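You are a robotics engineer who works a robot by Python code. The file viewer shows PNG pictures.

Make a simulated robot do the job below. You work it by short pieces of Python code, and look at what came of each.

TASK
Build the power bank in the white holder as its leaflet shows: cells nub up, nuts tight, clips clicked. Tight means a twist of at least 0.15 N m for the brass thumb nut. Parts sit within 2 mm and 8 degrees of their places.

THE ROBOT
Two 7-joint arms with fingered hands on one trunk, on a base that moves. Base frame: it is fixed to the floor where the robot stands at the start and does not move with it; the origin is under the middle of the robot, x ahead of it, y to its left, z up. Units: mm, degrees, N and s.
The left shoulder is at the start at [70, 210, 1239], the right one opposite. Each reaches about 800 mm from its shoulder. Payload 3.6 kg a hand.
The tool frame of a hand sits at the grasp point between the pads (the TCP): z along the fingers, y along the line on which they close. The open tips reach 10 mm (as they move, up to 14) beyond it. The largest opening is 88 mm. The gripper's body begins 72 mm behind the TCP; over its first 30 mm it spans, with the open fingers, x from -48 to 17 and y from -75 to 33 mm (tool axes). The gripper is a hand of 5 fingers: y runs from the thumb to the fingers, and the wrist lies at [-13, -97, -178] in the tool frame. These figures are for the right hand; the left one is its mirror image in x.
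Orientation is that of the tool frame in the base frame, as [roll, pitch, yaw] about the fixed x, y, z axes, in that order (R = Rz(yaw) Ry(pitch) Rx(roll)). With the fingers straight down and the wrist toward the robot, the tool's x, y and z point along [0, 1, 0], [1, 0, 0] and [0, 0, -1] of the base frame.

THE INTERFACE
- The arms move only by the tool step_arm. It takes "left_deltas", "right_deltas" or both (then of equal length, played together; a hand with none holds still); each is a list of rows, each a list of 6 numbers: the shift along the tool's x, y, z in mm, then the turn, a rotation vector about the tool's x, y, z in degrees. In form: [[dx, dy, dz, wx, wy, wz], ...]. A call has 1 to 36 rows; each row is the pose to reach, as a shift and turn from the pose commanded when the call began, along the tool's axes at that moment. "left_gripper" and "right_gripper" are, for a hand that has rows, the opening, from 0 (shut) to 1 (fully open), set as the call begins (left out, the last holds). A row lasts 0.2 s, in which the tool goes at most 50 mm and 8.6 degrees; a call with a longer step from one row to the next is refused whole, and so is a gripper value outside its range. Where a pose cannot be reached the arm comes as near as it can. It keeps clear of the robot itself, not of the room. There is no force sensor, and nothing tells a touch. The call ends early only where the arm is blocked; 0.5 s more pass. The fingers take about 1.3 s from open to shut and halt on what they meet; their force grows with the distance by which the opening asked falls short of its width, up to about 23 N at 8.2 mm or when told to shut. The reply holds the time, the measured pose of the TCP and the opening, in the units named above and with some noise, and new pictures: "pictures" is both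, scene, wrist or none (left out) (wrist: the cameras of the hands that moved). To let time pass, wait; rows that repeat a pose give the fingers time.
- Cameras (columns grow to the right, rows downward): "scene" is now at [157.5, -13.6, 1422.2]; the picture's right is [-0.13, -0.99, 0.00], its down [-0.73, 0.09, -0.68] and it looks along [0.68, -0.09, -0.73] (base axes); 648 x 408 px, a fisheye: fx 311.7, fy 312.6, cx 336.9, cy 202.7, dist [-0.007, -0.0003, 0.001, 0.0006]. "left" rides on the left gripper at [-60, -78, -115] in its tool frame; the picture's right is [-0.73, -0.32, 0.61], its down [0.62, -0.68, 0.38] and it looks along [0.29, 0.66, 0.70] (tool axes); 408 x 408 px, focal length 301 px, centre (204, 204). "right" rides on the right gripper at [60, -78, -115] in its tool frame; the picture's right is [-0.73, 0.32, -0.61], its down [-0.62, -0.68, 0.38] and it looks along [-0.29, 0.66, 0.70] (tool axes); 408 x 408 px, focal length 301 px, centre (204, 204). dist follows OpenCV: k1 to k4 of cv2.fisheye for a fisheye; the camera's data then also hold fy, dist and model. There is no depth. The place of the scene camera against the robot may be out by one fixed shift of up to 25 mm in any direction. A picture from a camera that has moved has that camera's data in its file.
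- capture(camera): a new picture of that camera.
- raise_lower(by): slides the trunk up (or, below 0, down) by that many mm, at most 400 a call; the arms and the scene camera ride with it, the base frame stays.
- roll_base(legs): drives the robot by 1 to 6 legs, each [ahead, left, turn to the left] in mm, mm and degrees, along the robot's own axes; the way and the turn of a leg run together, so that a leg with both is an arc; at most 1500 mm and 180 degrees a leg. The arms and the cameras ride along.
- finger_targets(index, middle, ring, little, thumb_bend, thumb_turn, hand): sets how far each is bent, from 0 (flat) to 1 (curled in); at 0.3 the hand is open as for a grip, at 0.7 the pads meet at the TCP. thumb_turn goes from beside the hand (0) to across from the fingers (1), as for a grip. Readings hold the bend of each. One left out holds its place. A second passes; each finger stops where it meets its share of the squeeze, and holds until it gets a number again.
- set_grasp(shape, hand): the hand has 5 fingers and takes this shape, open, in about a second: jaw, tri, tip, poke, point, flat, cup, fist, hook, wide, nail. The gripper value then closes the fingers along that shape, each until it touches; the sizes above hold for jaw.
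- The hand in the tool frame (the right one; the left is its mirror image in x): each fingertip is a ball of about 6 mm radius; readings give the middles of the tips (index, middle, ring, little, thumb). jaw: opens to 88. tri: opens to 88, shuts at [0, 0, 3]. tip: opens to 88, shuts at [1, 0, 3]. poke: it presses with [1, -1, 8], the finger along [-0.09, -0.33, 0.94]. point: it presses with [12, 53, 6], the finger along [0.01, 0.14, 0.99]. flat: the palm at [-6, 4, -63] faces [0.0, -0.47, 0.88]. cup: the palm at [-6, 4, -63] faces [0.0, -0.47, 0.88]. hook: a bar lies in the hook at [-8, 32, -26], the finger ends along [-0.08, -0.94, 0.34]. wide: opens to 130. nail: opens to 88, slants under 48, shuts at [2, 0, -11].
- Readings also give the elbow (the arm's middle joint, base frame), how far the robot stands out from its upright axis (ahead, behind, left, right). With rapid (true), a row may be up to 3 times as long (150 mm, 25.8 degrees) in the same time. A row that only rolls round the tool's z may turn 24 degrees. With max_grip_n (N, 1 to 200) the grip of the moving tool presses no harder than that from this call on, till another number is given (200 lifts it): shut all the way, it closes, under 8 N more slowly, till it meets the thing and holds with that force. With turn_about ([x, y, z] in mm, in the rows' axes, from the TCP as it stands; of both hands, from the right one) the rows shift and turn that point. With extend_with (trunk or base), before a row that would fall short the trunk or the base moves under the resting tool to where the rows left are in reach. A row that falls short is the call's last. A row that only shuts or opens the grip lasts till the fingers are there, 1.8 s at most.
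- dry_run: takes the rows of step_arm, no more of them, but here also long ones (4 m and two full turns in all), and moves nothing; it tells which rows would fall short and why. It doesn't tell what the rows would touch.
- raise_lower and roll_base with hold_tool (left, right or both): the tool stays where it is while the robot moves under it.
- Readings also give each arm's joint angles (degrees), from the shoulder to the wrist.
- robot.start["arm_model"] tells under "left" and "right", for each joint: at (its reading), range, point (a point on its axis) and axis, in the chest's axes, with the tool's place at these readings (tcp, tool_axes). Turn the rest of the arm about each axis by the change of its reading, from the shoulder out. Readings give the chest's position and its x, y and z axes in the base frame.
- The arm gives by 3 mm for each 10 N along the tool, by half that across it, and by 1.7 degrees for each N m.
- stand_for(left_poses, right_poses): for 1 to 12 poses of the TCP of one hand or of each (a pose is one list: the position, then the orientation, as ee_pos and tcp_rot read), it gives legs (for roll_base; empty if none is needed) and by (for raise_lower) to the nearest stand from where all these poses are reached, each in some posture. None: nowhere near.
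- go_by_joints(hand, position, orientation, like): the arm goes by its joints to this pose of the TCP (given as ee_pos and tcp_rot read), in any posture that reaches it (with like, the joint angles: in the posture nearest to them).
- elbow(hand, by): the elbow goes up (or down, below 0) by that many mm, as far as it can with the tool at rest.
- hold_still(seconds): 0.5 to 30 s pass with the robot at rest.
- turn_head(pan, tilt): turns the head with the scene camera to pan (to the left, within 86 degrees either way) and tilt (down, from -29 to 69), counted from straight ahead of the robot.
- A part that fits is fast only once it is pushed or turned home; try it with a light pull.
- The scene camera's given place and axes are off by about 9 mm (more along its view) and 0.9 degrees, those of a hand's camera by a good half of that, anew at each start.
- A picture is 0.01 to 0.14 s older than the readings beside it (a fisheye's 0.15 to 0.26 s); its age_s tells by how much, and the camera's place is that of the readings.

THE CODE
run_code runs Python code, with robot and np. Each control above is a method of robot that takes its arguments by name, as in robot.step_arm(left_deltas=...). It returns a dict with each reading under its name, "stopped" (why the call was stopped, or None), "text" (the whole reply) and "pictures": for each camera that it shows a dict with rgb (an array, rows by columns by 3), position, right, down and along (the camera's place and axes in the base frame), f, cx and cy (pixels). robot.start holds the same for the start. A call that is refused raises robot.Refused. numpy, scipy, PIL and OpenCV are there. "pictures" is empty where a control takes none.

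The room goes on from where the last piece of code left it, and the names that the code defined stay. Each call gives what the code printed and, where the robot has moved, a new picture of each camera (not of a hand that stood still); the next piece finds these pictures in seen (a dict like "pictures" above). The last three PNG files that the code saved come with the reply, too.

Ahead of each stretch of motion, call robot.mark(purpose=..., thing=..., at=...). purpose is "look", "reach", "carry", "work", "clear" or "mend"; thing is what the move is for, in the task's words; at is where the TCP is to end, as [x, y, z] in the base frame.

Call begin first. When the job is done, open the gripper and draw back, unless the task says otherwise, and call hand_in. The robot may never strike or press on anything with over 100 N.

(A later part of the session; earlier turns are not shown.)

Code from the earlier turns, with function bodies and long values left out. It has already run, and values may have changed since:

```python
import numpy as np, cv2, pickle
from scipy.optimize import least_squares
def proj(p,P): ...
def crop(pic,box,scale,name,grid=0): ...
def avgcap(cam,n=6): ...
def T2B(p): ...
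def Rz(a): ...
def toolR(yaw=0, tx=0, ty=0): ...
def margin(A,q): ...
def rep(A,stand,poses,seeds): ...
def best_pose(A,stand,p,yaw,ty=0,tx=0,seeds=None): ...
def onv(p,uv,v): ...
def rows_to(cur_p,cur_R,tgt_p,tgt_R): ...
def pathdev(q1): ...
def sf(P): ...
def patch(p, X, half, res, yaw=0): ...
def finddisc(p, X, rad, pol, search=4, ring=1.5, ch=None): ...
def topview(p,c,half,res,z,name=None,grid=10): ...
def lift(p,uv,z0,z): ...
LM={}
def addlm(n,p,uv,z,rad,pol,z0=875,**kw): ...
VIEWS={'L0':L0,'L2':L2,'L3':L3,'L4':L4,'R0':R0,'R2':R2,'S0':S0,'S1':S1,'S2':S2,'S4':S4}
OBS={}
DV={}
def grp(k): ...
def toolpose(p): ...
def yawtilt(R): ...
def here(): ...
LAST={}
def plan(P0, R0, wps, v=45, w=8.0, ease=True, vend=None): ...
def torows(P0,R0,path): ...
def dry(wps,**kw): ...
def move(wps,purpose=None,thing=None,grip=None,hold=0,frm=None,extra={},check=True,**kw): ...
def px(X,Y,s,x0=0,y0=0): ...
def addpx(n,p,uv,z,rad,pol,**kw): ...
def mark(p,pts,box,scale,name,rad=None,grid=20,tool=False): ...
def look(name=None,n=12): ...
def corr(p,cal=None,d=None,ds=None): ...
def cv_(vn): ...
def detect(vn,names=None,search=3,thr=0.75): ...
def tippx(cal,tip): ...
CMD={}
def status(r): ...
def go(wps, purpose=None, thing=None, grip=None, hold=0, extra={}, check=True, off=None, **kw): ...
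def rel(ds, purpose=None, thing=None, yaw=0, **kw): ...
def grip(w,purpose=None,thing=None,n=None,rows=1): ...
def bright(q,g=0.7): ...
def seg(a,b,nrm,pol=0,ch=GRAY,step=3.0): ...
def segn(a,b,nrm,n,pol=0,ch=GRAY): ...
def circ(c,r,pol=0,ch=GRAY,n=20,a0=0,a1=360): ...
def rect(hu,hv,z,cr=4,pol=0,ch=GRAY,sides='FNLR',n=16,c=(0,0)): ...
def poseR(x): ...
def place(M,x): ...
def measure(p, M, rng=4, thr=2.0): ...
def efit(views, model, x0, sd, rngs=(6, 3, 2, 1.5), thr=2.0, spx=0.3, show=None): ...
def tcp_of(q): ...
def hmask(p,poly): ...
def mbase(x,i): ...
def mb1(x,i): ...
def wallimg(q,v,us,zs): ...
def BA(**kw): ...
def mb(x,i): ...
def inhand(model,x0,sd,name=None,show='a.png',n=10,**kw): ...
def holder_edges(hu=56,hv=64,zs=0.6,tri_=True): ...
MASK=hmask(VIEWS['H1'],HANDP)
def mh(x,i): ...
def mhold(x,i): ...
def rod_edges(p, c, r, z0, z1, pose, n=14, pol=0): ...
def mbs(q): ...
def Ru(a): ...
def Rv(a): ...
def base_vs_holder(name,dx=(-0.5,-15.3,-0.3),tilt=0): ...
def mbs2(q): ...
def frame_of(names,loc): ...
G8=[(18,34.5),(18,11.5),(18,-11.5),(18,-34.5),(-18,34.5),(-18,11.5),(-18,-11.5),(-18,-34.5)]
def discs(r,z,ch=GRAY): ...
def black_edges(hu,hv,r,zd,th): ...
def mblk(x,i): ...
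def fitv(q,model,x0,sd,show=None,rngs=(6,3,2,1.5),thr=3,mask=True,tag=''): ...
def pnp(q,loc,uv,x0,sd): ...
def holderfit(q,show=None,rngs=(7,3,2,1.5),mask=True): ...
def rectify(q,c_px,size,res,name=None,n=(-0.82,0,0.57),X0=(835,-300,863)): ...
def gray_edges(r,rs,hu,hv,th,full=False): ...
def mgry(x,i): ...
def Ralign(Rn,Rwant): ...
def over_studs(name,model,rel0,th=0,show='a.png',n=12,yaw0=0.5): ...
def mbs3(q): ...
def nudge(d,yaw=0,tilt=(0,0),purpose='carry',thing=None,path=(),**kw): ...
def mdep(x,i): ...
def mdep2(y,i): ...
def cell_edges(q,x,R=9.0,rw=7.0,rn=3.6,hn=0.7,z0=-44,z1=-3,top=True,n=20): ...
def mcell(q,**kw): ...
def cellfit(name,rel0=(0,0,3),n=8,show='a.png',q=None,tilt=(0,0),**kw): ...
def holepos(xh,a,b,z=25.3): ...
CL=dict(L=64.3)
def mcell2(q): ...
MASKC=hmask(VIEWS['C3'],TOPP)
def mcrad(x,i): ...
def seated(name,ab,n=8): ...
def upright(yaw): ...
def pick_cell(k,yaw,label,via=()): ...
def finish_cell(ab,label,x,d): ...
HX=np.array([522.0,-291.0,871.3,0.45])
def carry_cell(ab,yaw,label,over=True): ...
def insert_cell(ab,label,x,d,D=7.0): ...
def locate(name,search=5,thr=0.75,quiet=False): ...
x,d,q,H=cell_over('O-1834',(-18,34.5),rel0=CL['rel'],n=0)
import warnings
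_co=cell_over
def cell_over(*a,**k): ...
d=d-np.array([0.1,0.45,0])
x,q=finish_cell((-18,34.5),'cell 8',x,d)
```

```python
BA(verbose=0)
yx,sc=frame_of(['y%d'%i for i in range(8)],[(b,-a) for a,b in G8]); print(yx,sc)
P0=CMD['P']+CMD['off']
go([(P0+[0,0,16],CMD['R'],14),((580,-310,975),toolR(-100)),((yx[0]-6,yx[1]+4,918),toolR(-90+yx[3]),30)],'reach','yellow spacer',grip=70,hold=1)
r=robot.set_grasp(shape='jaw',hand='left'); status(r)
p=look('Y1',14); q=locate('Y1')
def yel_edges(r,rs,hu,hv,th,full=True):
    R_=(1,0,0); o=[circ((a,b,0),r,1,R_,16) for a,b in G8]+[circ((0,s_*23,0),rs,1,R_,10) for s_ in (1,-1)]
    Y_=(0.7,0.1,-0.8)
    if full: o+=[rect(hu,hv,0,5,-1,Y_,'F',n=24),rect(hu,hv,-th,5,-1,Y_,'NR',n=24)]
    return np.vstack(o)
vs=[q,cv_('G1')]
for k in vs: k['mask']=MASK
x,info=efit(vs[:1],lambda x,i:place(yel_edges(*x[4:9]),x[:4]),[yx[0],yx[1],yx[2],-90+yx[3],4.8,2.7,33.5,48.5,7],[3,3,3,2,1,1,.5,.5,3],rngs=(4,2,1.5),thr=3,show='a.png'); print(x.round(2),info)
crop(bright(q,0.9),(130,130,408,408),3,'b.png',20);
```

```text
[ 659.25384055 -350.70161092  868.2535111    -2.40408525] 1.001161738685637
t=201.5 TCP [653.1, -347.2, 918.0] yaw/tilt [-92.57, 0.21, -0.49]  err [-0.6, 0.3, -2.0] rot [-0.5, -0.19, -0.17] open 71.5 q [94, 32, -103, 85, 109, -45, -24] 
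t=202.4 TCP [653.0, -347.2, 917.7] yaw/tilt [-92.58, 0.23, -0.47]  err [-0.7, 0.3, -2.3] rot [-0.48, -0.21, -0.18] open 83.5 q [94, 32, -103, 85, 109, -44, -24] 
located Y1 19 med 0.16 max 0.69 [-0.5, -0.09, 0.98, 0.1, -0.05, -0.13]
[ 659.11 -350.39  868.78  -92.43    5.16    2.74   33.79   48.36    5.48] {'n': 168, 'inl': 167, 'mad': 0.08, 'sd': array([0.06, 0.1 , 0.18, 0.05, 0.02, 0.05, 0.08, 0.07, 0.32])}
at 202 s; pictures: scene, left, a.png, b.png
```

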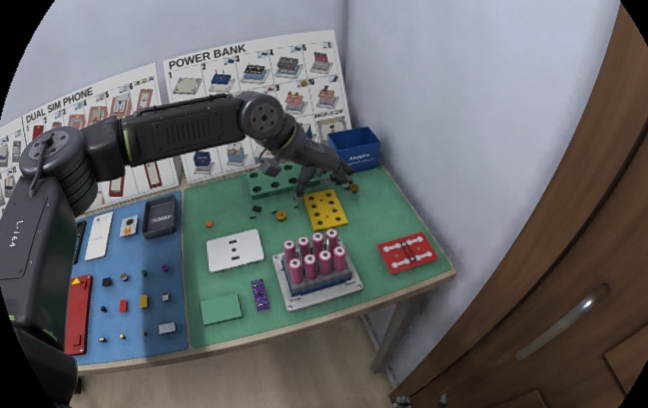

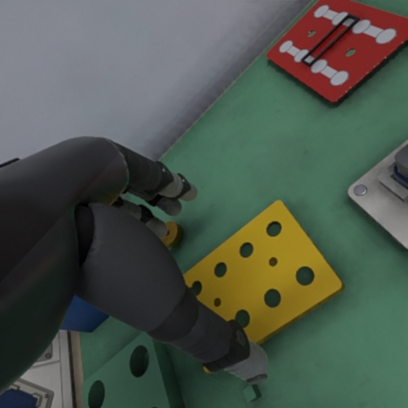

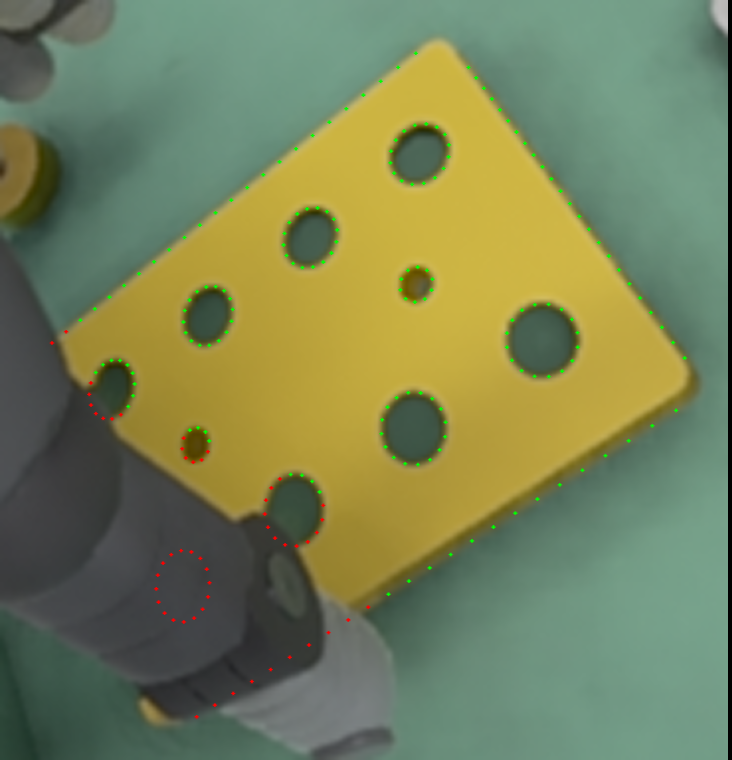

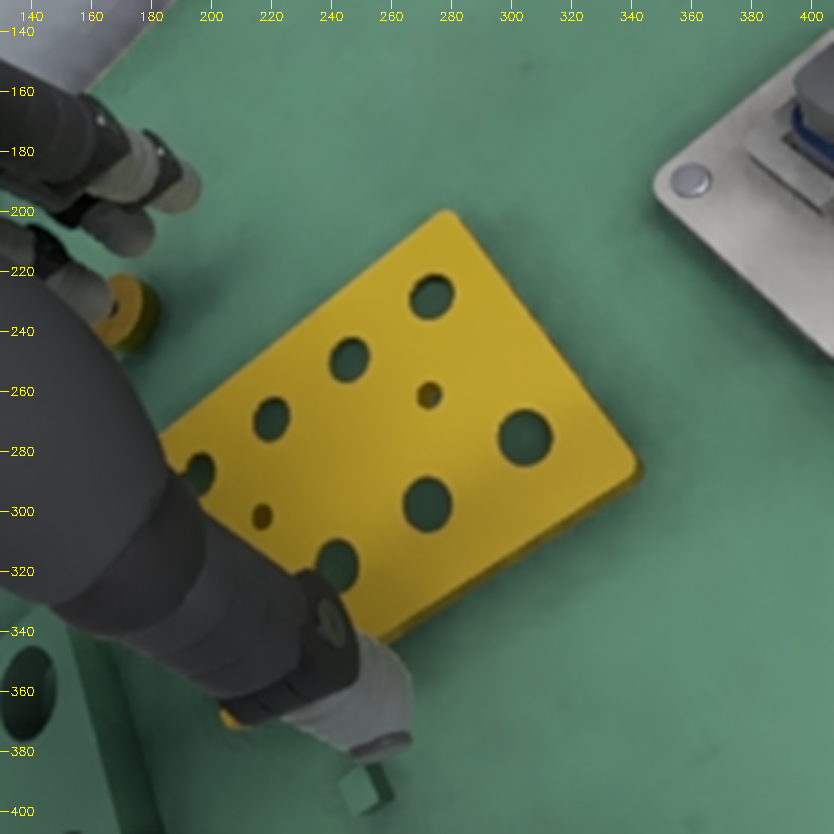

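```python
YEL=yel_edges(5.16,2.74,33.8,48.35,5.6)
def myel(x,i): return place(YEL,x)
def to_part(q,model,x0,dz,label,off=(0,0),v=14,grip_=None,lean=0,dyaw=0):
    x=fitv(q,model,x0,[5,5,5,3],tag='part'); Pn,Rn=tcp_of(q)
    Rw=toolR(x[3]+dyaw,0,lean); d=x[:3]+Rz(x[3])@np.array([off[0],off[1],dz])-Pn; P0=CMD['P']+CMD['off']; Rg=Ralign(Rn,Rw)
    wps=[(P0+d*[1,1,0.45],Rg)] if abs(d[2])>12 else []
    if abs(d[2])>12: wps+=[(P0+d+[0,0,4],Rg)]
    go(wps+[(P0+d,Rg,4)],'reach',label,v=v,grip=grip_); return x
x=to_part(corr(VIEWS['Y1']),myel,[659.6,-350.3,868,-92.4],4.3,'yellow spacer',grip_=82)
p=look('Y2',8); q=corr(p); x=fitv(q,myel,np.r_[tcp_of(q)[0]+[0,0,-4.3],-92.4],[5,5,5,3]); print(LAST['r']['left_fingertips'])
```

```text
part pose [659.58, -350.57, 867.84, -92.27] n 167/168 mad 0.08 sd [0.03, 0.06, 0.11] | rel TCP [6.54, -3.35, -49.85] hand yaw [-92.58, 0.23, -0.47]
t=204.2 TCP [658.7, -351.3, 872.1] yaw/tilt [-92.18, -0.04, 0.22]  err [-1.6, -0.5, -2.4] rot [-0.26, -0.18, -0.08] open 81.3 q [90, 29, -105, 81, 109, -41, -27] 
 pose [659.22, -351.03, 868.25, -92.4] n 128/128 mad 0.12 sd [0.03, 0.06, 0.09] | rel TCP [0.55, 0.29, -3.81] hand yaw [-92.18, -0.04, 0.22]
[[-5.3, 47.3, 3.5], [8.8, 47.1, 3.5], [23.4, 46.4, 0.0], [35.8, 45.6, -15.5], [-0.5, -47.9, 1.3]]
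at 204 s; pictures: scene, left
```

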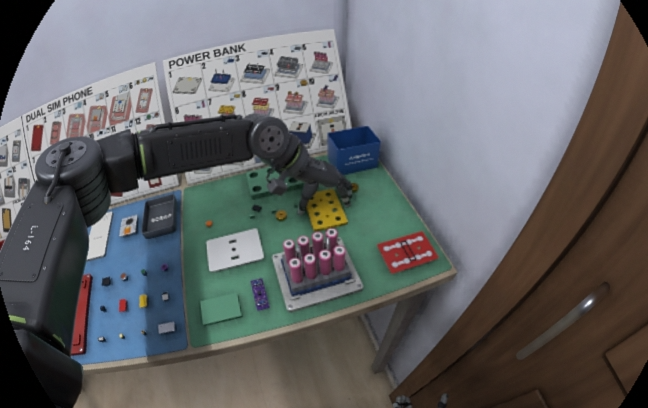

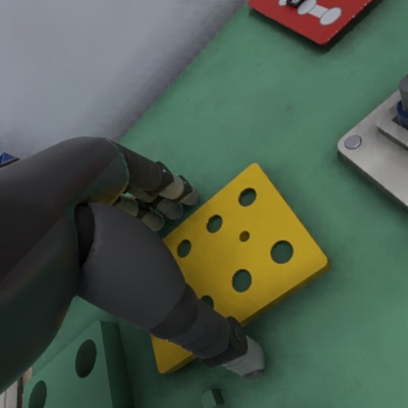

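```python
nudge([0,0,0.3],purpose='reach',thing='yellow spacer',grip=0,hold=4,extra={'max_grip_n':12}); print(LAST['r']['left_fingertips'])
p=look('Y3',8); q=corr(p); x=fitv(q,myel,np.r_[tcp_of(q)[0]+[0.5,0,-4],-92.4,0,0],[5,5,5,3,3,3])
t=np.array(LAST['r']['left_fingertips'])
if abs(t[4,1])<42 and t[:2,1].max()<42:
    nudge([0,0,12],thing='yellow spacer',v=6); print(LAST['r']['left_fingertips'])
    p=look('Y4',8); q=corr(p); x=fitv(q,myel,np.r_[tcp_of(q)[0]+[0.5,0,-6],-92.4,0,0],[5,5,5,3,5,5],show='a.png')
```

```text
t=206.7 TCP [658.3, -351.0, 877.0] yaw/tilt [-92.21, -0.03, -0.11]  err [-2.0, -0.1, 2.3] rot [-0.59, -0.17, -0.11] open 50.7 q [90, 29, -105, 81, 109, -41, -27] 
[[-5.4, 31.7, 3.3], [8.9, 33.9, 2.6], [22.8, 30.7, 0.6], [34.9, 32.1, -10.2], [-0.4, -30.6, 2.5]]
 pose [658.75, -350.69, 868.91, -92.04, -0.19, 0.13] n 134/134 mad 0.12 sd [0.03, 0.08, 0.15] | rel TCP [0.42, 0.28, -8.11] hand yaw [-92.21, -0.03, -0.11]
t=207.9 TCP [660.1, -351.1, 885.1] yaw/tilt [-92.15, -0.07, 0.25]  err [-0.2, -0.2, -1.7] rot [-0.23, -0.15, -0.05] open 50.2 q [92, 30, -104, 81, 109, -42, -26] 
[[-5.2, 33.1, 2.5], [8.7, 35.3, 3.1], [23.1, 28.1, -0.3], [34.9, 32.1, -10.2], [0.0, -29.6, 1.7]]
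 pose [660.32, -351.92, 876.86, -92.17, -0.0, 0.96] n 132/134 mad 0.12 sd [0.03, 0.08, 0.14] | rel TCP [0.24, -0.86, -8.23] hand yaw [-92.15, -0.07, 0.25]
at 208 s; pictures: scene, left, a.png
```

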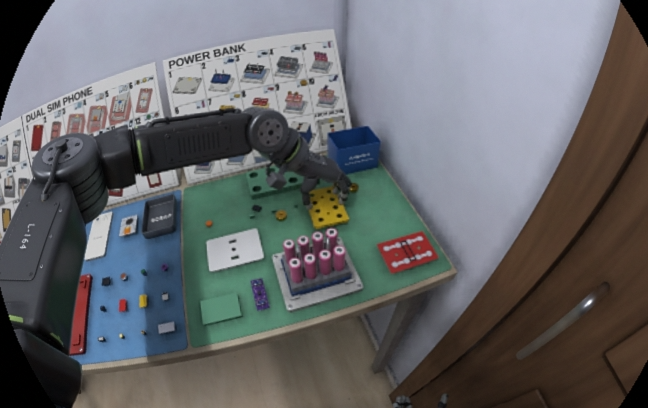

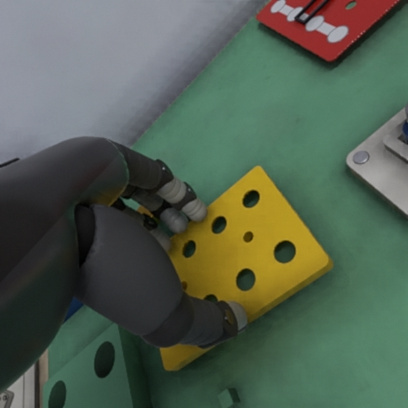

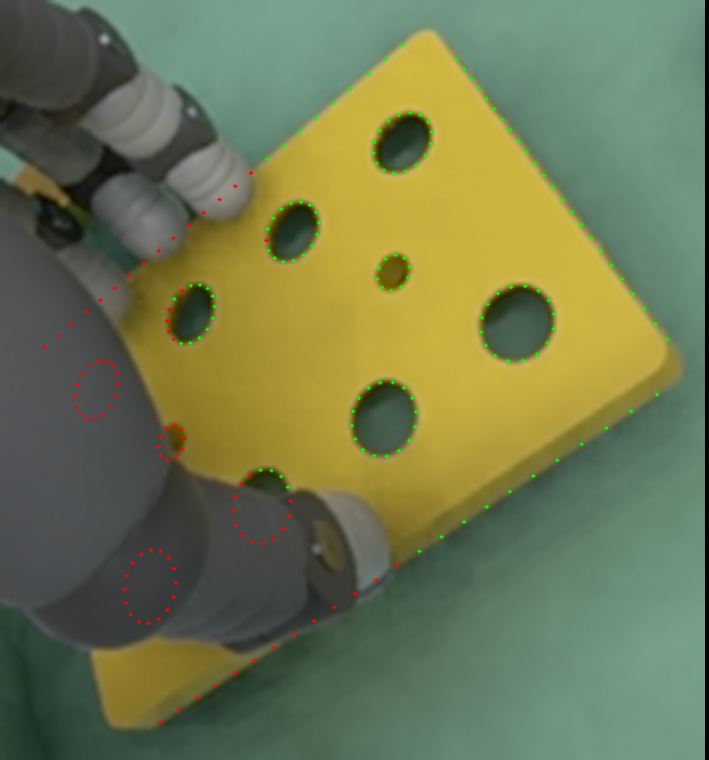

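```python
for k in ['y%d'%i for i in range(8)]+['ys0','ys1']: LM[k]['gone']=True
BOFF=np.array([0.1,0.3,0]); P0=CMD['P']+CMD['off']
T=np.array([HX[0]+0.6,HX[1]-0.3,974.5])
go([(P0+[0,0,30],Rz(4)@CMD['R'],18),((630,-335,965),toolR(-55)),((565,-305,984),toolR(-15)),(T+[0,0,4],toolR(0.4),18),(T,toolR(0.4),5)],'carry','yellow spacer',v=30,w=7,hold=1)
x,xh,q,d=over_studs('Y5',myel,[0.8,0.2,-8.2],5.8); print(LAST['r']['left_fingertips'])
```

```text
t=212.5 TCP [522.6, -291.4, 972.6] yaw/tilt [0.28, -0.32, -0.08]  err [-0.5, 0.7, -3.9] rot [-0.32, -0.08, -0.12] open 50.2 q [132, 12, -124, 126, 82, -72, 132] 
holder pose [523.09, -291.47, 870.34, 0.47] n 74/78 mad 0.06 sd [0.04, 0.04, 0.15] | rel TCP [0.46, -0.09, -102.24] hand yaw [0.28, -0.32, -0.08]
part pose [522.97, -291.57, 965.99, 0.67, 0.51, 1.7] n 102/131 mad 0.27 sd [0.1, 0.04, 0.18] | rel TCP [0.34, -0.18, -6.58] hand yaw [0.28, -0.32, -0.08]
part bottom - studs centre [-0.39 -0.34 89.86  0.2 ] tilt [0.51 1.7 ] bottom over stud tips 8.9 top 95.7
[[-5.2, 33.1, 2.5], [8.7, 35.3, 3.1], [23.1, 28.1, -0.3], [34.9, 32.1, -10.2], [0.0, -29.6, 1.7]]
at 212 s; pictures: scene, left, a.png
```

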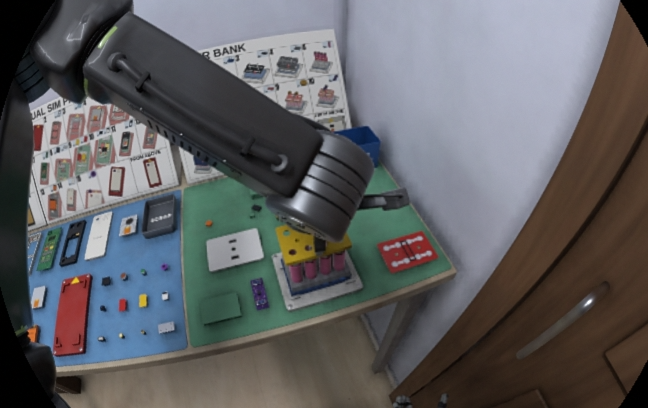

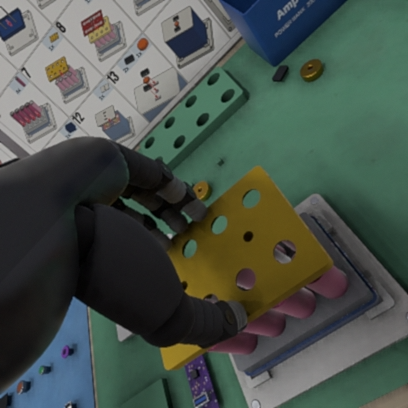

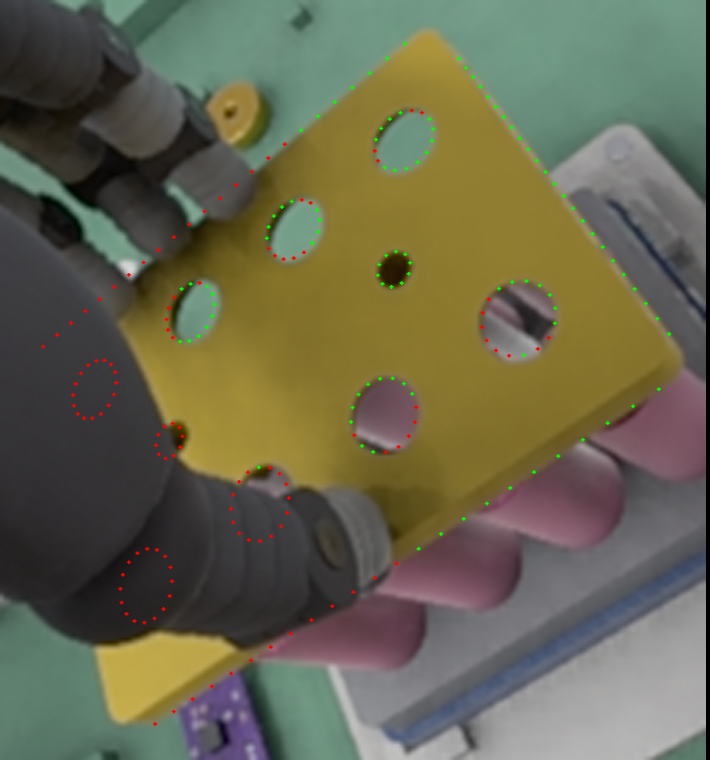

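```python
Y_=(0.5,0.4,-0.9)
YEL=np.vstack([circ((a,b,0),5.16,1,Y_,16) for a,b in G8]+[circ((0,s_*23,0),2.74,1,Y_,10) for s_ in (1,-1)]+[rect(33.8,48.35,0,5,-1,Y_,'FL',n=24),rect(33.8,48.35,-5.6,5,-1,Y_,'NR',n=24)])
def over_studs(name,model,rel0,th=0,show='a.png',n=12,yaw0=0.5,sd=(9,9,9,3,5,5),mask=True):
    p=look(name,n) if n else VIEWS[name]; q=corr(p); xh=holderfit(q); x=fitv(q,model,np.r_[tcp_of(q)[0]+rel0,yaw0,0,0],sd,tag='part',show=show,mask=mask)
    xb=x[:3]+poseR(x)@[0,0,-th]; d=np.r_[xb-xh[:3]-BOFF,x[3]-xh[3]]; print('part bottom - studs centre',d.round(2),'tilt',x[4:].round(2),'bottom over stud tips %.1f'%(d[2]-81),'top %.1f'%(x[2]-xh[2]))
    return x,xh,q,d
q4=corr(VIEWS['Y4']); fitv(q4,myel,np.r_[tcp_of(q4)[0]+[0.5,0,-8],-92.4,0,0],[5,5,5,3,5,5])
x,xh,q,d=over_studs('Y5',myel,[0.8,0.2,-8.2],5.8,n=0)
# where the cradle sits now
qs=corr(VIEWS['S-1834']); xh_=holderfit(qs,mask=MASKC)
def mtops(x,i): return place(np.vstack([circ((a,b,0),7.05,-1,(0,1,0),24) for a,b in G8]),x)
for nm in ['S-1834','S-1811','S1834']:
    qs=corr(VIEWS[nm]); xh_=holderfit(qs,mask=MASKC)
    xb=fitv(qs,lambda x,i:place(np.vstack([rect(35.66,50.7,-11.5,18,1,(0.7,0.3,0),'NL',n=30),rect(35.66,50.7,0,6,1,(0.7,0.3,0),'R',n=24)]),x),xh_+[0,0,13,0],[1,1,0.1,1],rngs=(2.5,2,1.5),thr=2,tag='base',mask=MASKC,show='b.png'); print((xb-xh_).round(2))
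```

```text
pose [660.36, -351.95, 876.77, -92.12, 0.21, 0.89] n 126/135 mad 0.15 sd [0.03, 0.08, 0.12] | rel TCP [0.28, -0.89, -8.32] hand yaw [-92.15, -0.07, 0.25]
holder pose [523.09, -291.47, 870.34, 0.47] n 74/78 mad 0.06 sd [0.04, 0.04, 0.15] | rel TCP [0.46, -0.09, -102.24] hand yaw [0.28, -0.32, -0.08]
part pose [523.62, -291.38, 964.14, 0.43, -0.32, 1.0] n 105/137 mad 0.28 sd [0.1, 0.04, 0.16] | rel TCP [0.99, 0.01, -8.44] hand yaw [0.28, -0.32, -0.08]
part bottom - studs centre [ 0.33 -0.24 88.   -0.03] tilt [-0.32  1.  ] bottom over stud tips 7.0 top 93.8
holder pose [523.37, -291.93, 870.76, 0.42] n 101/106 mad 0.08 sd [0.04, 0.05, 0.11] | rel TCP [18.34, -34.3, -81.08] hand yaw [-109.91, -0.73, -1.22]
holder pose [523.37, -291.93, 870.76, 0.42] n 101/106 mad 0.08 sd [0.04, 0.05, 0.11] | rel TCP [18.34, -34.3, -81.08] hand yaw [-109.91, -0.73, -1.22]
base pose [523.42, -291.27, 883.75, 0.6] n 60/60 mad 0.06 sd [0.05, 0.05, 0.1] | rel TCP [18.39, -33.65, -68.09] hand yaw [-109.91, -0.73, -1.22]
[ 0.05  0.66 13.    0.18]
holder pose [523.69, -291.12, 871.13, 0.49] n 85/93 mad 0.07 sd [0.04, 0.04, 0.12] | rel TCP [19.79, -9.61, -79.79] hand yaw [-90.16, 0.99, -0.19]
base pose [523.25, -290.5, 884.13, 0.5] n 61/62 mad 0.04 sd [0.05, 0.04, 0.1] | rel TCP [19.36, -9.0, -66.79] hand yaw [-90.16, 0.99, -0.19]
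[-0.44  0.61 13.    0.01]
holder pose [523.2, -291.91, 870.7, 0.47] n 100/108 mad 0.14 sd [0.03, 0.04, 0.11] | rel TCP [-19.33, -34.25, -79.96] hand yaw [-70.1, -0.78, -0.46]
base pose [522.76, -291.31, 883.7, 0.44] n 63/67 mad 0.05 sd [0.04, 0.04, 0.1] | rel TCP [-19.77, -33.65, -66.95] hand yaw [-70.1, -0.78, -0.46]
[-0.44  0.6  13.   -0.03]
at 212 s; pictures: a.png, b.png
```

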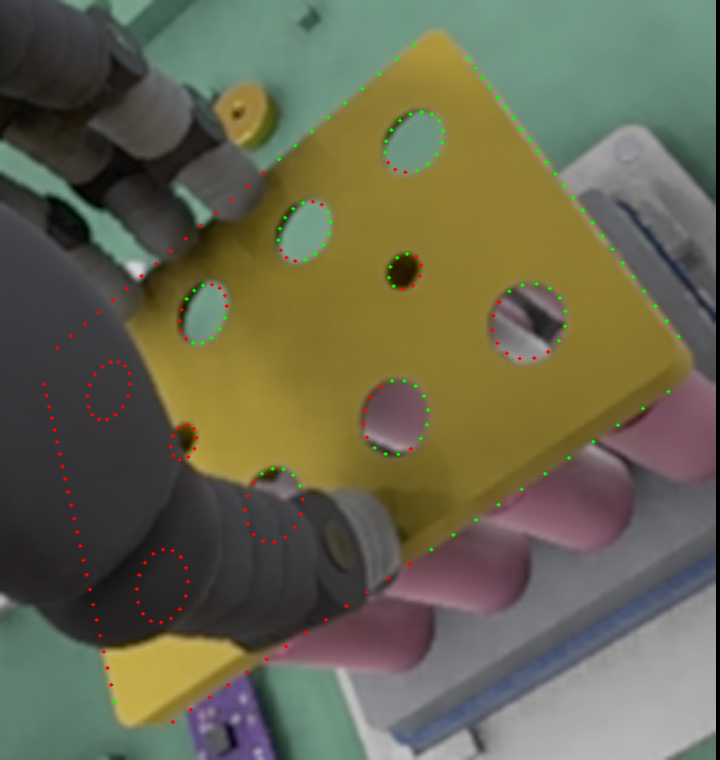

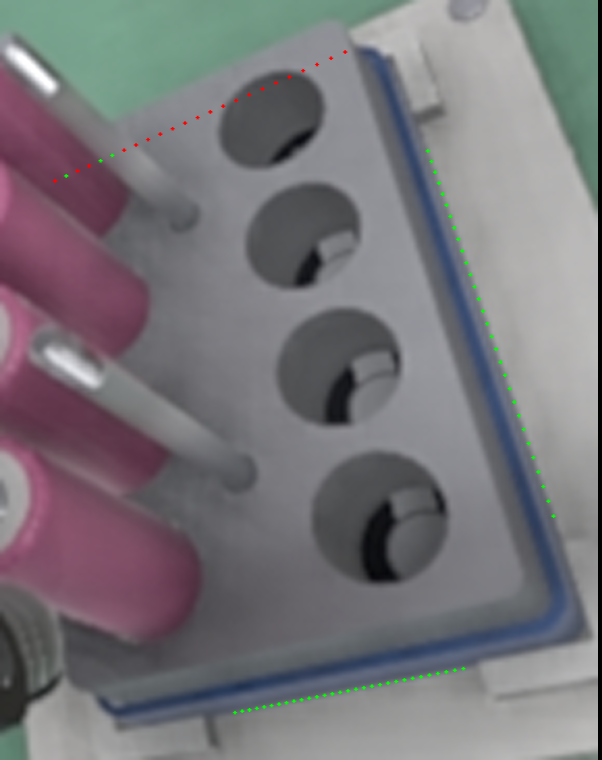

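```python
BOFF=np.array([0.1,0.55,0])
nudge([-0.4,0.45,-4.7],0,(0.2,-0.85),thing='yellow spacer',v=4)
x,xh,q,d=over_studs('Y6',myel,[0.95,0.1,-8.35],5.8,show=None,sd=(1,1,0.2,2,2,2))
```

```text
t=213.3 TCP [521.8, -291.0, 968.4] yaw/tilt [0.2, -0.23, -1.0]  err [-0.9, 0.7, -3.4] rot [-0.43, -0.15, -0.21] open 50.2 q [132, 12, -124, 126, 80, -73, 133] 
holder pose [523.04, -291.66, 870.32, 0.47] n 74/75 mad 0.09 sd [0.04, 0.04, 0.14] | rel TCP [1.21, -0.7, -98.11] hand yaw [0.2, -0.23, -1.0]
part pose [523.01, -290.95, 960.03, 0.34, -0.28, 0.19] n 107/137 mad 0.29 sd [0.08, 0.03, 0.12] | rel TCP [1.17, 0.01, -8.4] hand yaw [0.2, -0.23, -1.0]
part bottom - studs centre [-0.15  0.13 83.91 -0.12] tilt [-0.28  0.19] bottom over stud tips 2.9 top 89.7
at 213 s; pictures: scene, left
```

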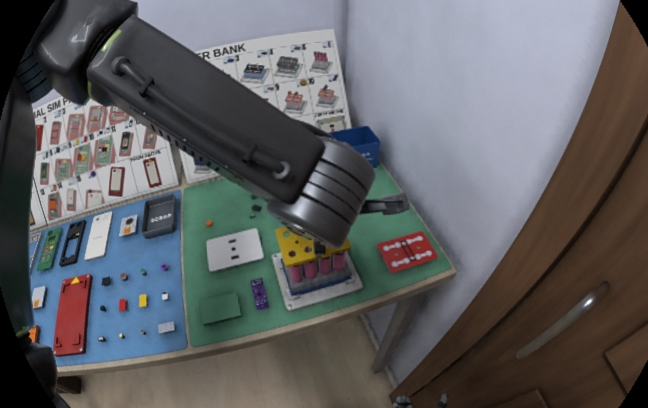

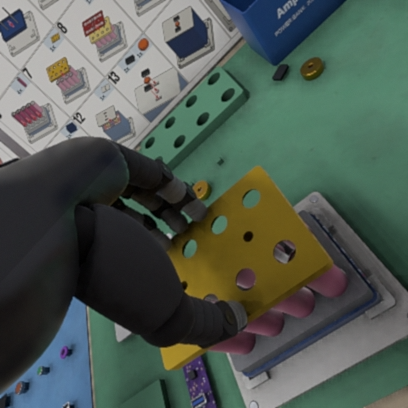

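```python
nudge([0,0,-13.5],thing='yellow spacer',v=3.5)
x,xh,q,d=over_studs('Y7',myel,[1.1,0,-8.35],5.8,show='a.png',sd=(1,1,0.5,2,2,2))
```

```text
t=214.8 TCP [520.5, -290.0, 955.2] yaw/tilt [0.3, -0.28, -0.93]  err [-2.2, 1.6, -3.1] rot [-0.47, -0.09, -0.11] open 50.2 q [130, 11, -125, 126, 78, -73, 135] 
holder pose [521.56, -290.8, 870.19, 0.53] n 76/78 mad 0.06 sd [0.04, 0.03, 0.13] | rel TCP [1.04, -0.77, -85.01] hand yaw [0.3, -0.28, -0.93]
part pose [521.49, -290.31, 947.49, 0.67, -0.44, 0.5] n 113/134 mad 0.25 sd [0.1, 0.04, 0.16] | rel TCP [0.98, -0.27, -7.71] hand yaw [0.3, -0.28, -0.93]
part bottom - studs centre [-0.22 -0.1  71.5   0.14] tilt [-0.44  0.5 ] bottom over stud tips -9.5 top 77.3
at 215 s; pictures: scene, left, a.png
```

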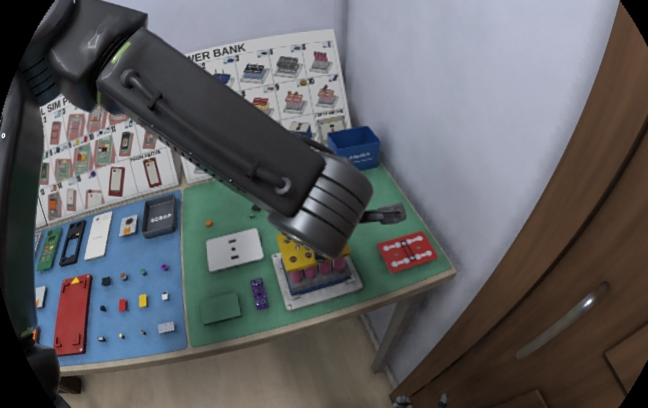

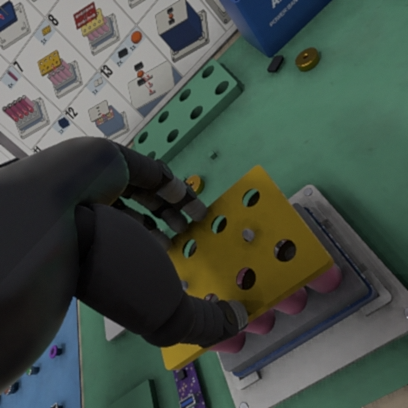

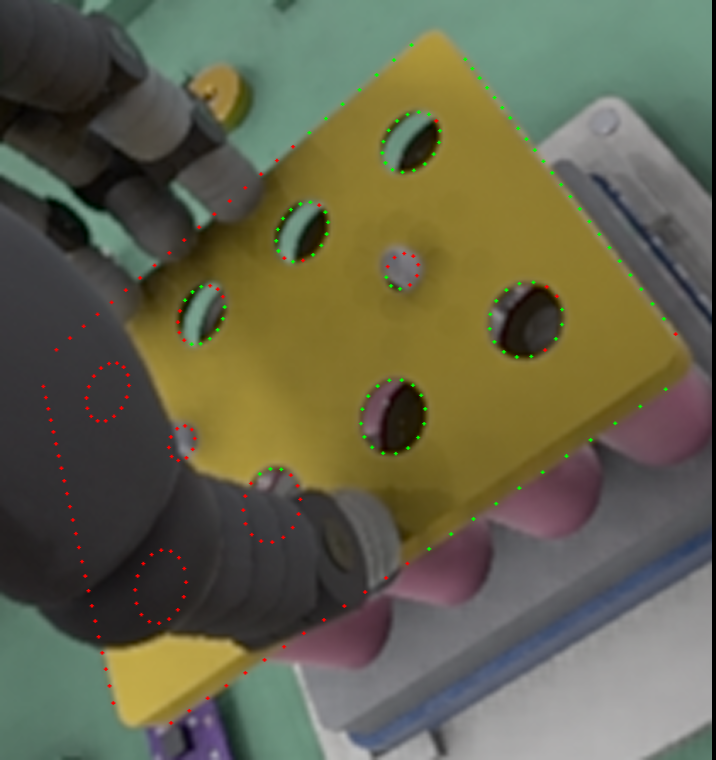

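```python
nudge([0,0.1,-7.5],thing='yellow spacer',v=2.5)
x,xh,q,d=over_studs('Y8',myel,[1.1,0,-8.35],5.8,show='a.png',sd=(1,1,0.5,2,2,2))
```

```text
t=216.1 TCP [520.4, -291.4, 949.6] yaw/tilt [0.17, -0.26, -0.9]  err [-2.3, 0.2, -1.2] rot [-0.45, -0.05, -0.23] open 50.2 q [129, 11, -126, 126, 77, -72, 136] 
holder pose [521.57, -291.98, 871.13, 0.45] n 77/79 mad 0.08 sd [0.04, 0.03, 0.14] | rel TCP [1.18, -0.62, -78.44] hand yaw [0.17, -0.26, -0.9]
part pose [521.39, -291.76, 941.35, 0.76, 0.21, 0.25] n 86/135 mad 0.32 sd [0.1, 0.03, 0.15] | rel TCP [1.0, -0.4, -8.22] hand yaw [0.17, -0.26, -0.9]
part bottom - studs centre [-0.31 -0.31 64.42  0.31] tilt [0.21 0.25] bottom over stud tips -16.6 top 70.2
at 216 s; pictures: scene, left, a.png
```

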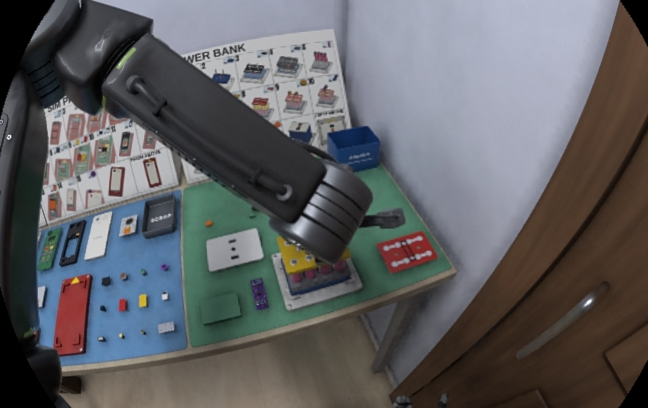

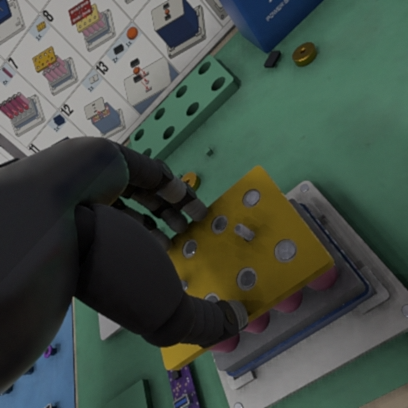

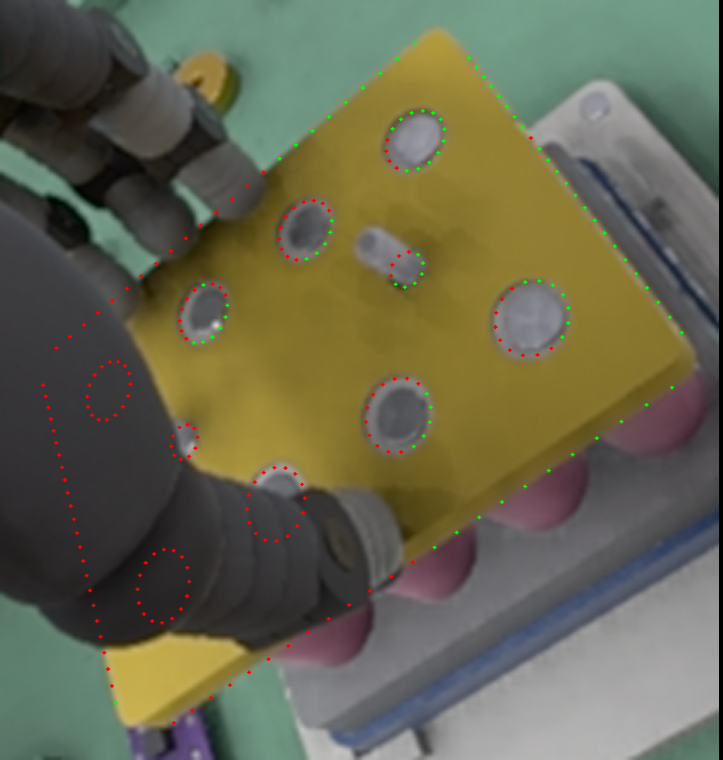

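```python
rx,sc=frame_of(['r%d'%i for i in range(8)],G8); print(rx,sc,[LM['r%d'%i]['X'].round(1).tolist() for i in (0,3,4,7)])
nudge([0,0,1.0],purpose='clear',thing='yellow spacer',grip=82,hold=3)
P0=CMD['P']+CMD['off']
go([(P0+[0,0,22],CMD['R'],15),(P0+[-4,-60,40],toolR(0,0,-2)),((rx[0]-3,rx[1]+18,945),toolR(rx[3],0,-4),25),((rx[0]-3,rx[1]+12,912),toolR(rx[3],0,-4),15)],'reach','red contact plate',v=35,hold=1)
p=look('R1',14); q=locate('R1'); crop(bright(q,0.9),(130,130,408,408),3,'a.png',20)
S,_=avgcap('scene',4); crop(S,(330,150,500,330),4,'b.png',20);
```

```text
[ 508.16714309 -458.96559967  870.23859431   -0.97075276] 1.00865356991125 [[526.8, -424.3, 870.2], [525.6, -493.9, 870.2], [490.7, -423.6, 870.2], [489.5, -493.2, 870.2]]
t=217.2 TCP [520.3, -288.5, 948.8] yaw/tilt [0.26, -0.17, -0.98]  err [-2.4, 3.0, -3.0] rot [-0.36, -0.13, -0.15] open 81.0 q [129, 11, -126, 126, 77, -73, 136] 
t=219.8 TCP [503.3, -448.2, 913.2] yaw/tilt [-1.08, -4.05, -0.19]  err [-2.4, -0.5, -0.8] rot [-0.05, -0.19, -0.11] open 79.5 q [108, -8, -114, 95, 72, -81, 129] 
located R1 9 med 0.31 max 0.48 [-0.47, -0.35, -0.29, 0.0, 0.01, 0.03]
at 220 s; pictures: scene, left, a.png, b.png
```

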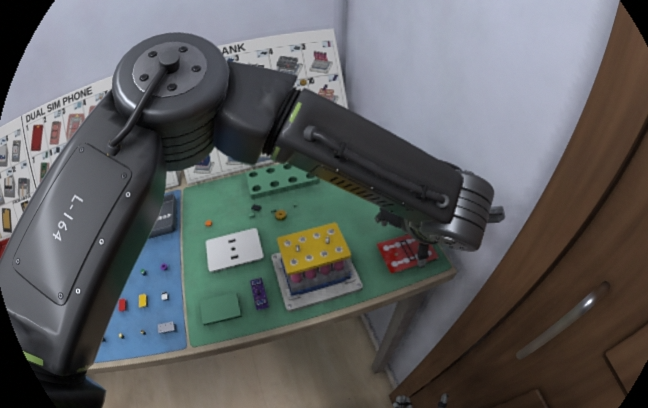

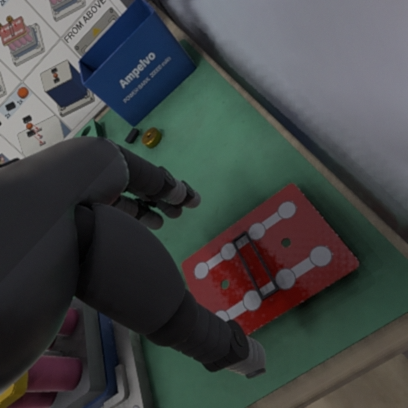

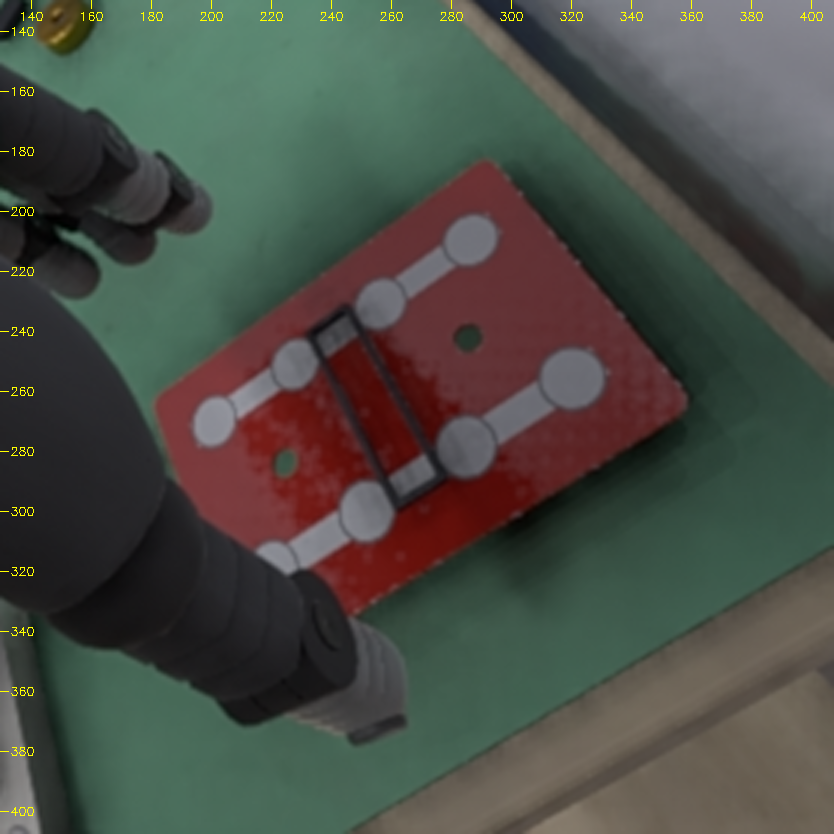

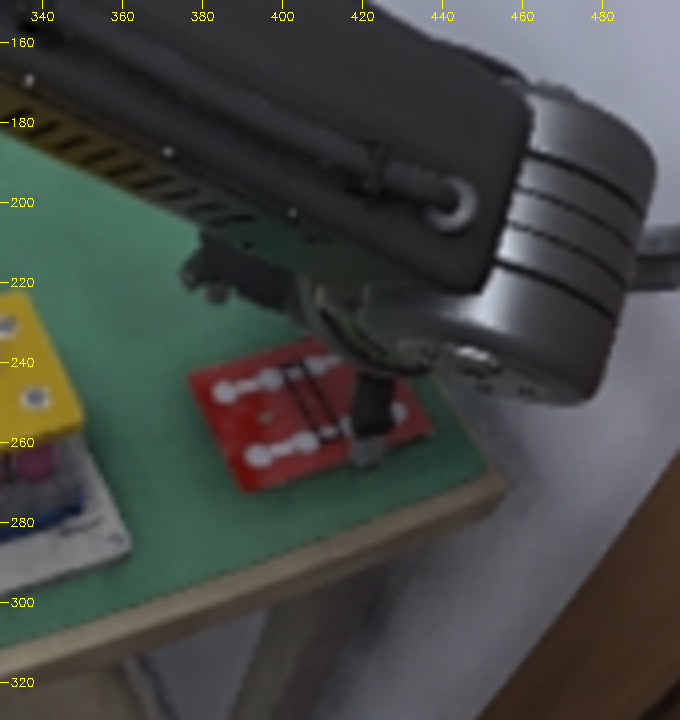

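```python
RD_=(1,-1,0)
def red_edges(hu=32.6,hv=47.6,r=5.8,th=1.6):
    o=[]
    for a,b in G8:
        o+=[circ((a,b,0),r,-1,(0,.5,.5),6,-50,50),circ((a,b,0),r,-1,(0,.5,.5),6,130,230)]
        if abs(b)>30: o.append(circ((a,b,0),r,-1,(0,.5,.5),5,55 if b>0 else 235,125 if b>0 else 305))
    return np.vstack(o+[rect(hu,hv,0,4,-1,RD_,'FL',n=24),rect(hu,hv,-th,4,-1,RD_,'NR',n=24)]+[circ((0,s_*23,-0.5),3.1,1,RD_,10) for s_ in (1,-1)])
q=corr(VIEWS['R1']); q['mask']=MASK
x,info=efit([q],lambda x,i:place(red_edges(*x[4:8]),x[:4]),[508,-459,870.5,-1,32.6,47.6,5.8,1.6],[3,3,3,2,1,1,.01,1],rngs=(5,2,1.5),thr=3,show='a.png'); print(x.round(2),info)
RED=red_edges(*x[4:8])
def mred(x,i): return place(RED,x)
x=to_part(q,mred,x[:4],4.1,'red contact plate',off=(0,6.5),lean=-4)
p=look('R2b',8); q=corr(p); x=fitv(q,mred,np.r_[tcp_of(q)[0]+[0,-6.5,-4],-1],[5,5,5,3]); print(LAST['r']['left_fingertips'])
```

```text
[ 509.05 -458.69  869.98   -1.05   33.15   48.52    5.78    1.04] {'n': 181, 'inl': 169, 'mad': 0.18, 'sd': array([0.09, 0.05, 0.16, 0.05, 0.07, 0.07, 0.01, 0.29])}
part pose [509.05, -458.69, 869.96, -1.03] n 167/181 mad 0.19 sd [0.06, 0.03, 0.11] | rel TCP [5.78, -10.45, -43.26] hand yaw [-1.08, -4.05, -0.19]
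t=221.4 TCP [509.5, -453.2, 872.0] yaw/tilt [-1.08, -4.08, -0.06]  err [-2.1, -1.5, -2.8] rot [-0.14, -0.25, -0.16] open 79.5 q [101, -8, -115, 91, 66, -81, 129] 
 pose [508.51, -459.17, 868.19, -1.05] n 111/137 mad 0.21 sd [0.07, 0.02, 0.1] | rel TCP [-0.99, -5.99, -3.81] hand yaw [-1.08, -4.08, -0.06]
[[-5.6, 45.2, 3.8], [9.6, 47.2, 2.4], [23.1, 46.7, -0.7], [35.7, 47.4, -14.4], [0.4, -47.9, 2.4]]
at 221 s; pictures: scene, left, a.png
```

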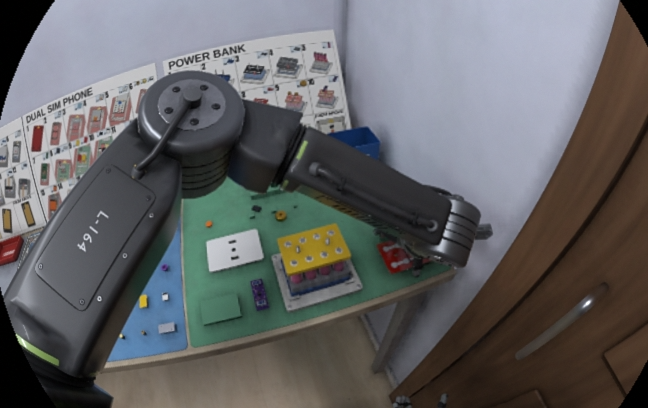

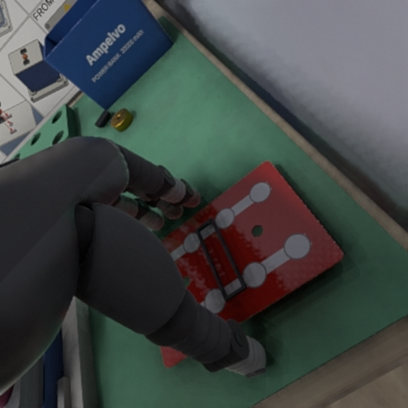

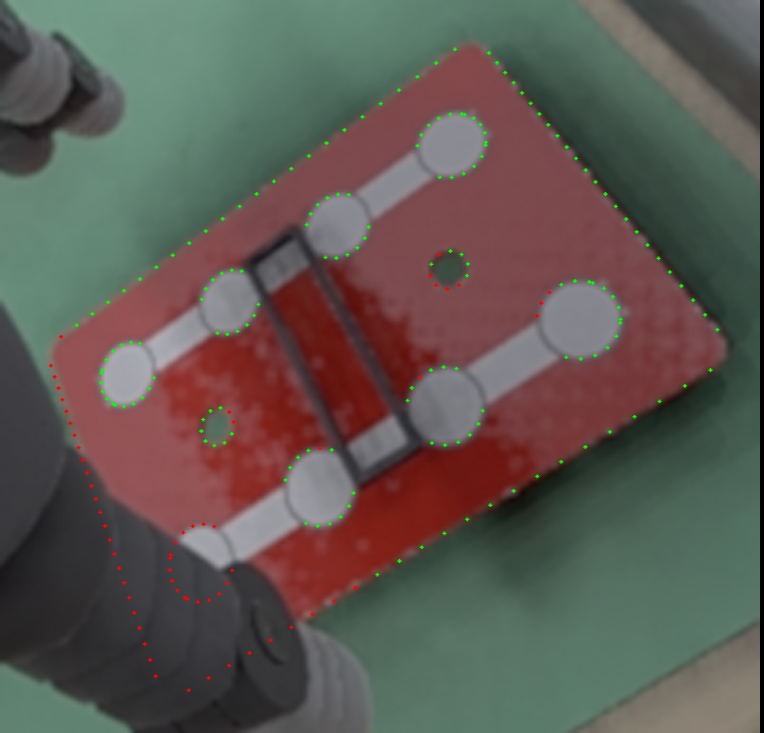

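```python
nudge([-0.4,0,0.2],purpose='reach',thing='red contact plate',grip=0,hold=4,extra={'max_grip_n':12}); print(LAST['r']['left_fingertips'])
p=look('R3',8); q=corr(p); x=fitv(q,mred,np.r_[tcp_of(q)[0]+[-0.5,-6,-5.5],-1,0,0],[5,5,5,3,3,3],rngs=(8,4,2,1.5))
t=np.array(LAST['r']['left_fingertips'])
if abs(t[4,1])<42 and t[:2,1].max()<42:
    nudge([0,1,12],thing='red contact plate',v=6); print(LAST['r']['left_fingertips'])
    p=look('R4',8); q=corr(p); x=fitv(q,mred,np.r_[tcp_of(q)[0]+[-0.5,-6.3,-8],-1,-2,0],[5,5,5,3,5,5],show='a.png',rngs=(8,4,2,1.5))
```

```text
t=223.7 TCP [509.6, -453.2, 872.4] yaw/tilt [-1.08, -4.08, -0.1]  err [-1.6, -1.4, -2.7] rot [-0.13, -0.29, -0.15] open 68.6 q [101, -8, -115, 91, 66, -81, 129] 
[[-4.8, 40.0, 4.9], [9.7, 37.9, 3.2], [23.3, 37.8, 0.1], [35.8, 38.6, -12.3], [0.2, -35.0, 2.9]]
 pose [512.62, -459.07, 868.28, 1.71, 0.34, 0.66] n 112/135 mad 0.20 sd [0.12, 0.03, 0.18] | rel TCP [3.02, -5.9, -4.09] hand yaw [-1.08, -4.08, -0.1]
t=225.2 TCP [509.1, -451.0, 884.2] yaw/tilt [-1.1, -4.12, -0.16]  err [-2.1, -0.2, -2.8] rot [-0.17, -0.35, -0.17] open 34.1 q [102, -8, -114, 92, 67, -82, 128] 
[[-4.8, 29.6, 3.8], [9.0, 24.9, 3.2], [22.7, 30.1, -0.1], [36.5, 26.8, -9.8], [-0.4, -18.2, 2.0]]
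 pose [508.94, -458.04, 878.45, 1.36, 2.28, 9.8] n 41/51 mad 0.15 sd [0.2, 0.07, 0.34] | rel TCP [-0.27, -7.09, -5.79] hand yaw [-1.09, -4.13, -0.15]
at 226 s; pictures: scene, left, a.png
```

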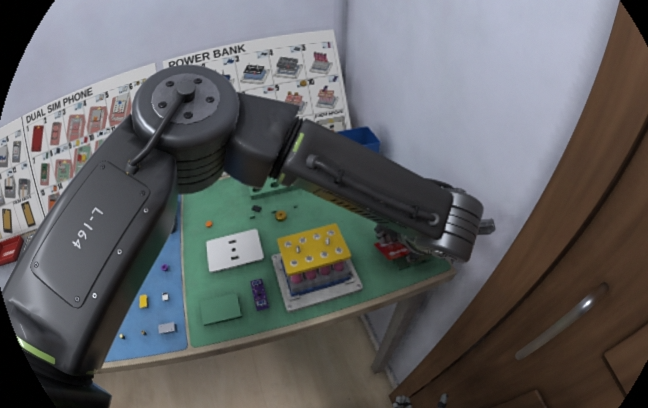

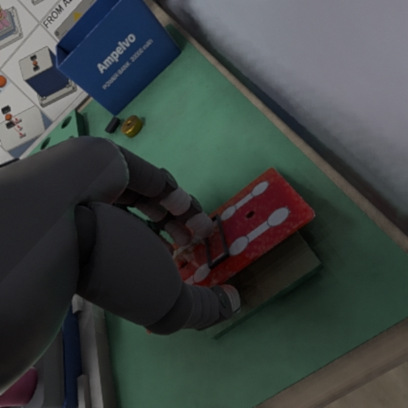

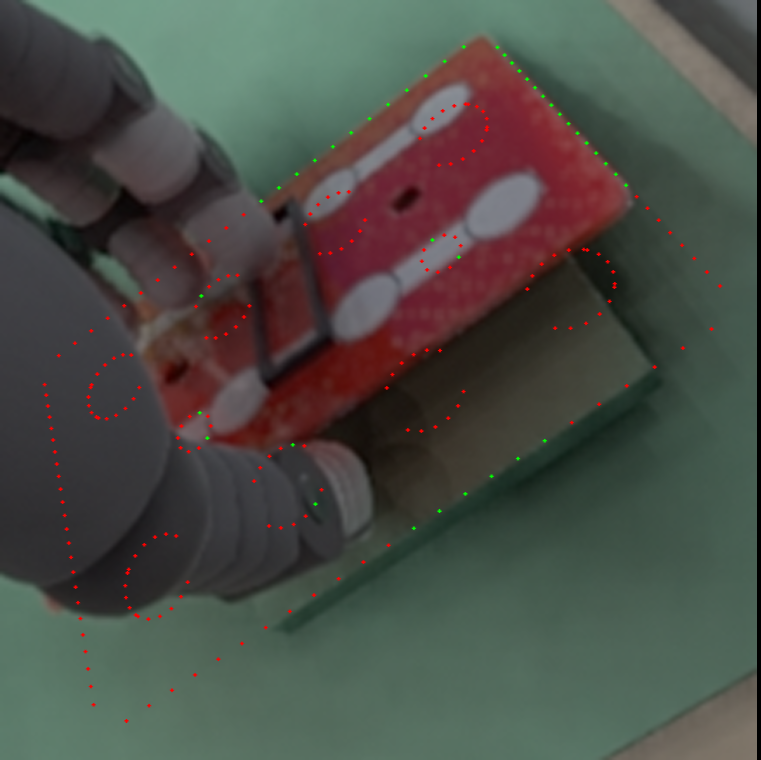

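```python
p=look('R5',8); q=corr(p); print(robot.dry_run(left_deltas=[[0]*6])['text'])
crop(bright(q,0.6),(150,150,340,350),4.5,'a.png',10);
```

```text
every row is in reach
left fingertips at the last pose, as now bent (base frame): [[645.0, -269.0, 882.0], [645.0, -254.0, 882.0], [639.0, -241.0, 884.0], [630.0, -229.0, 893.0], [604.0, -276.0, 882.0]]
at 226 s; pictures: scene, a.png
```

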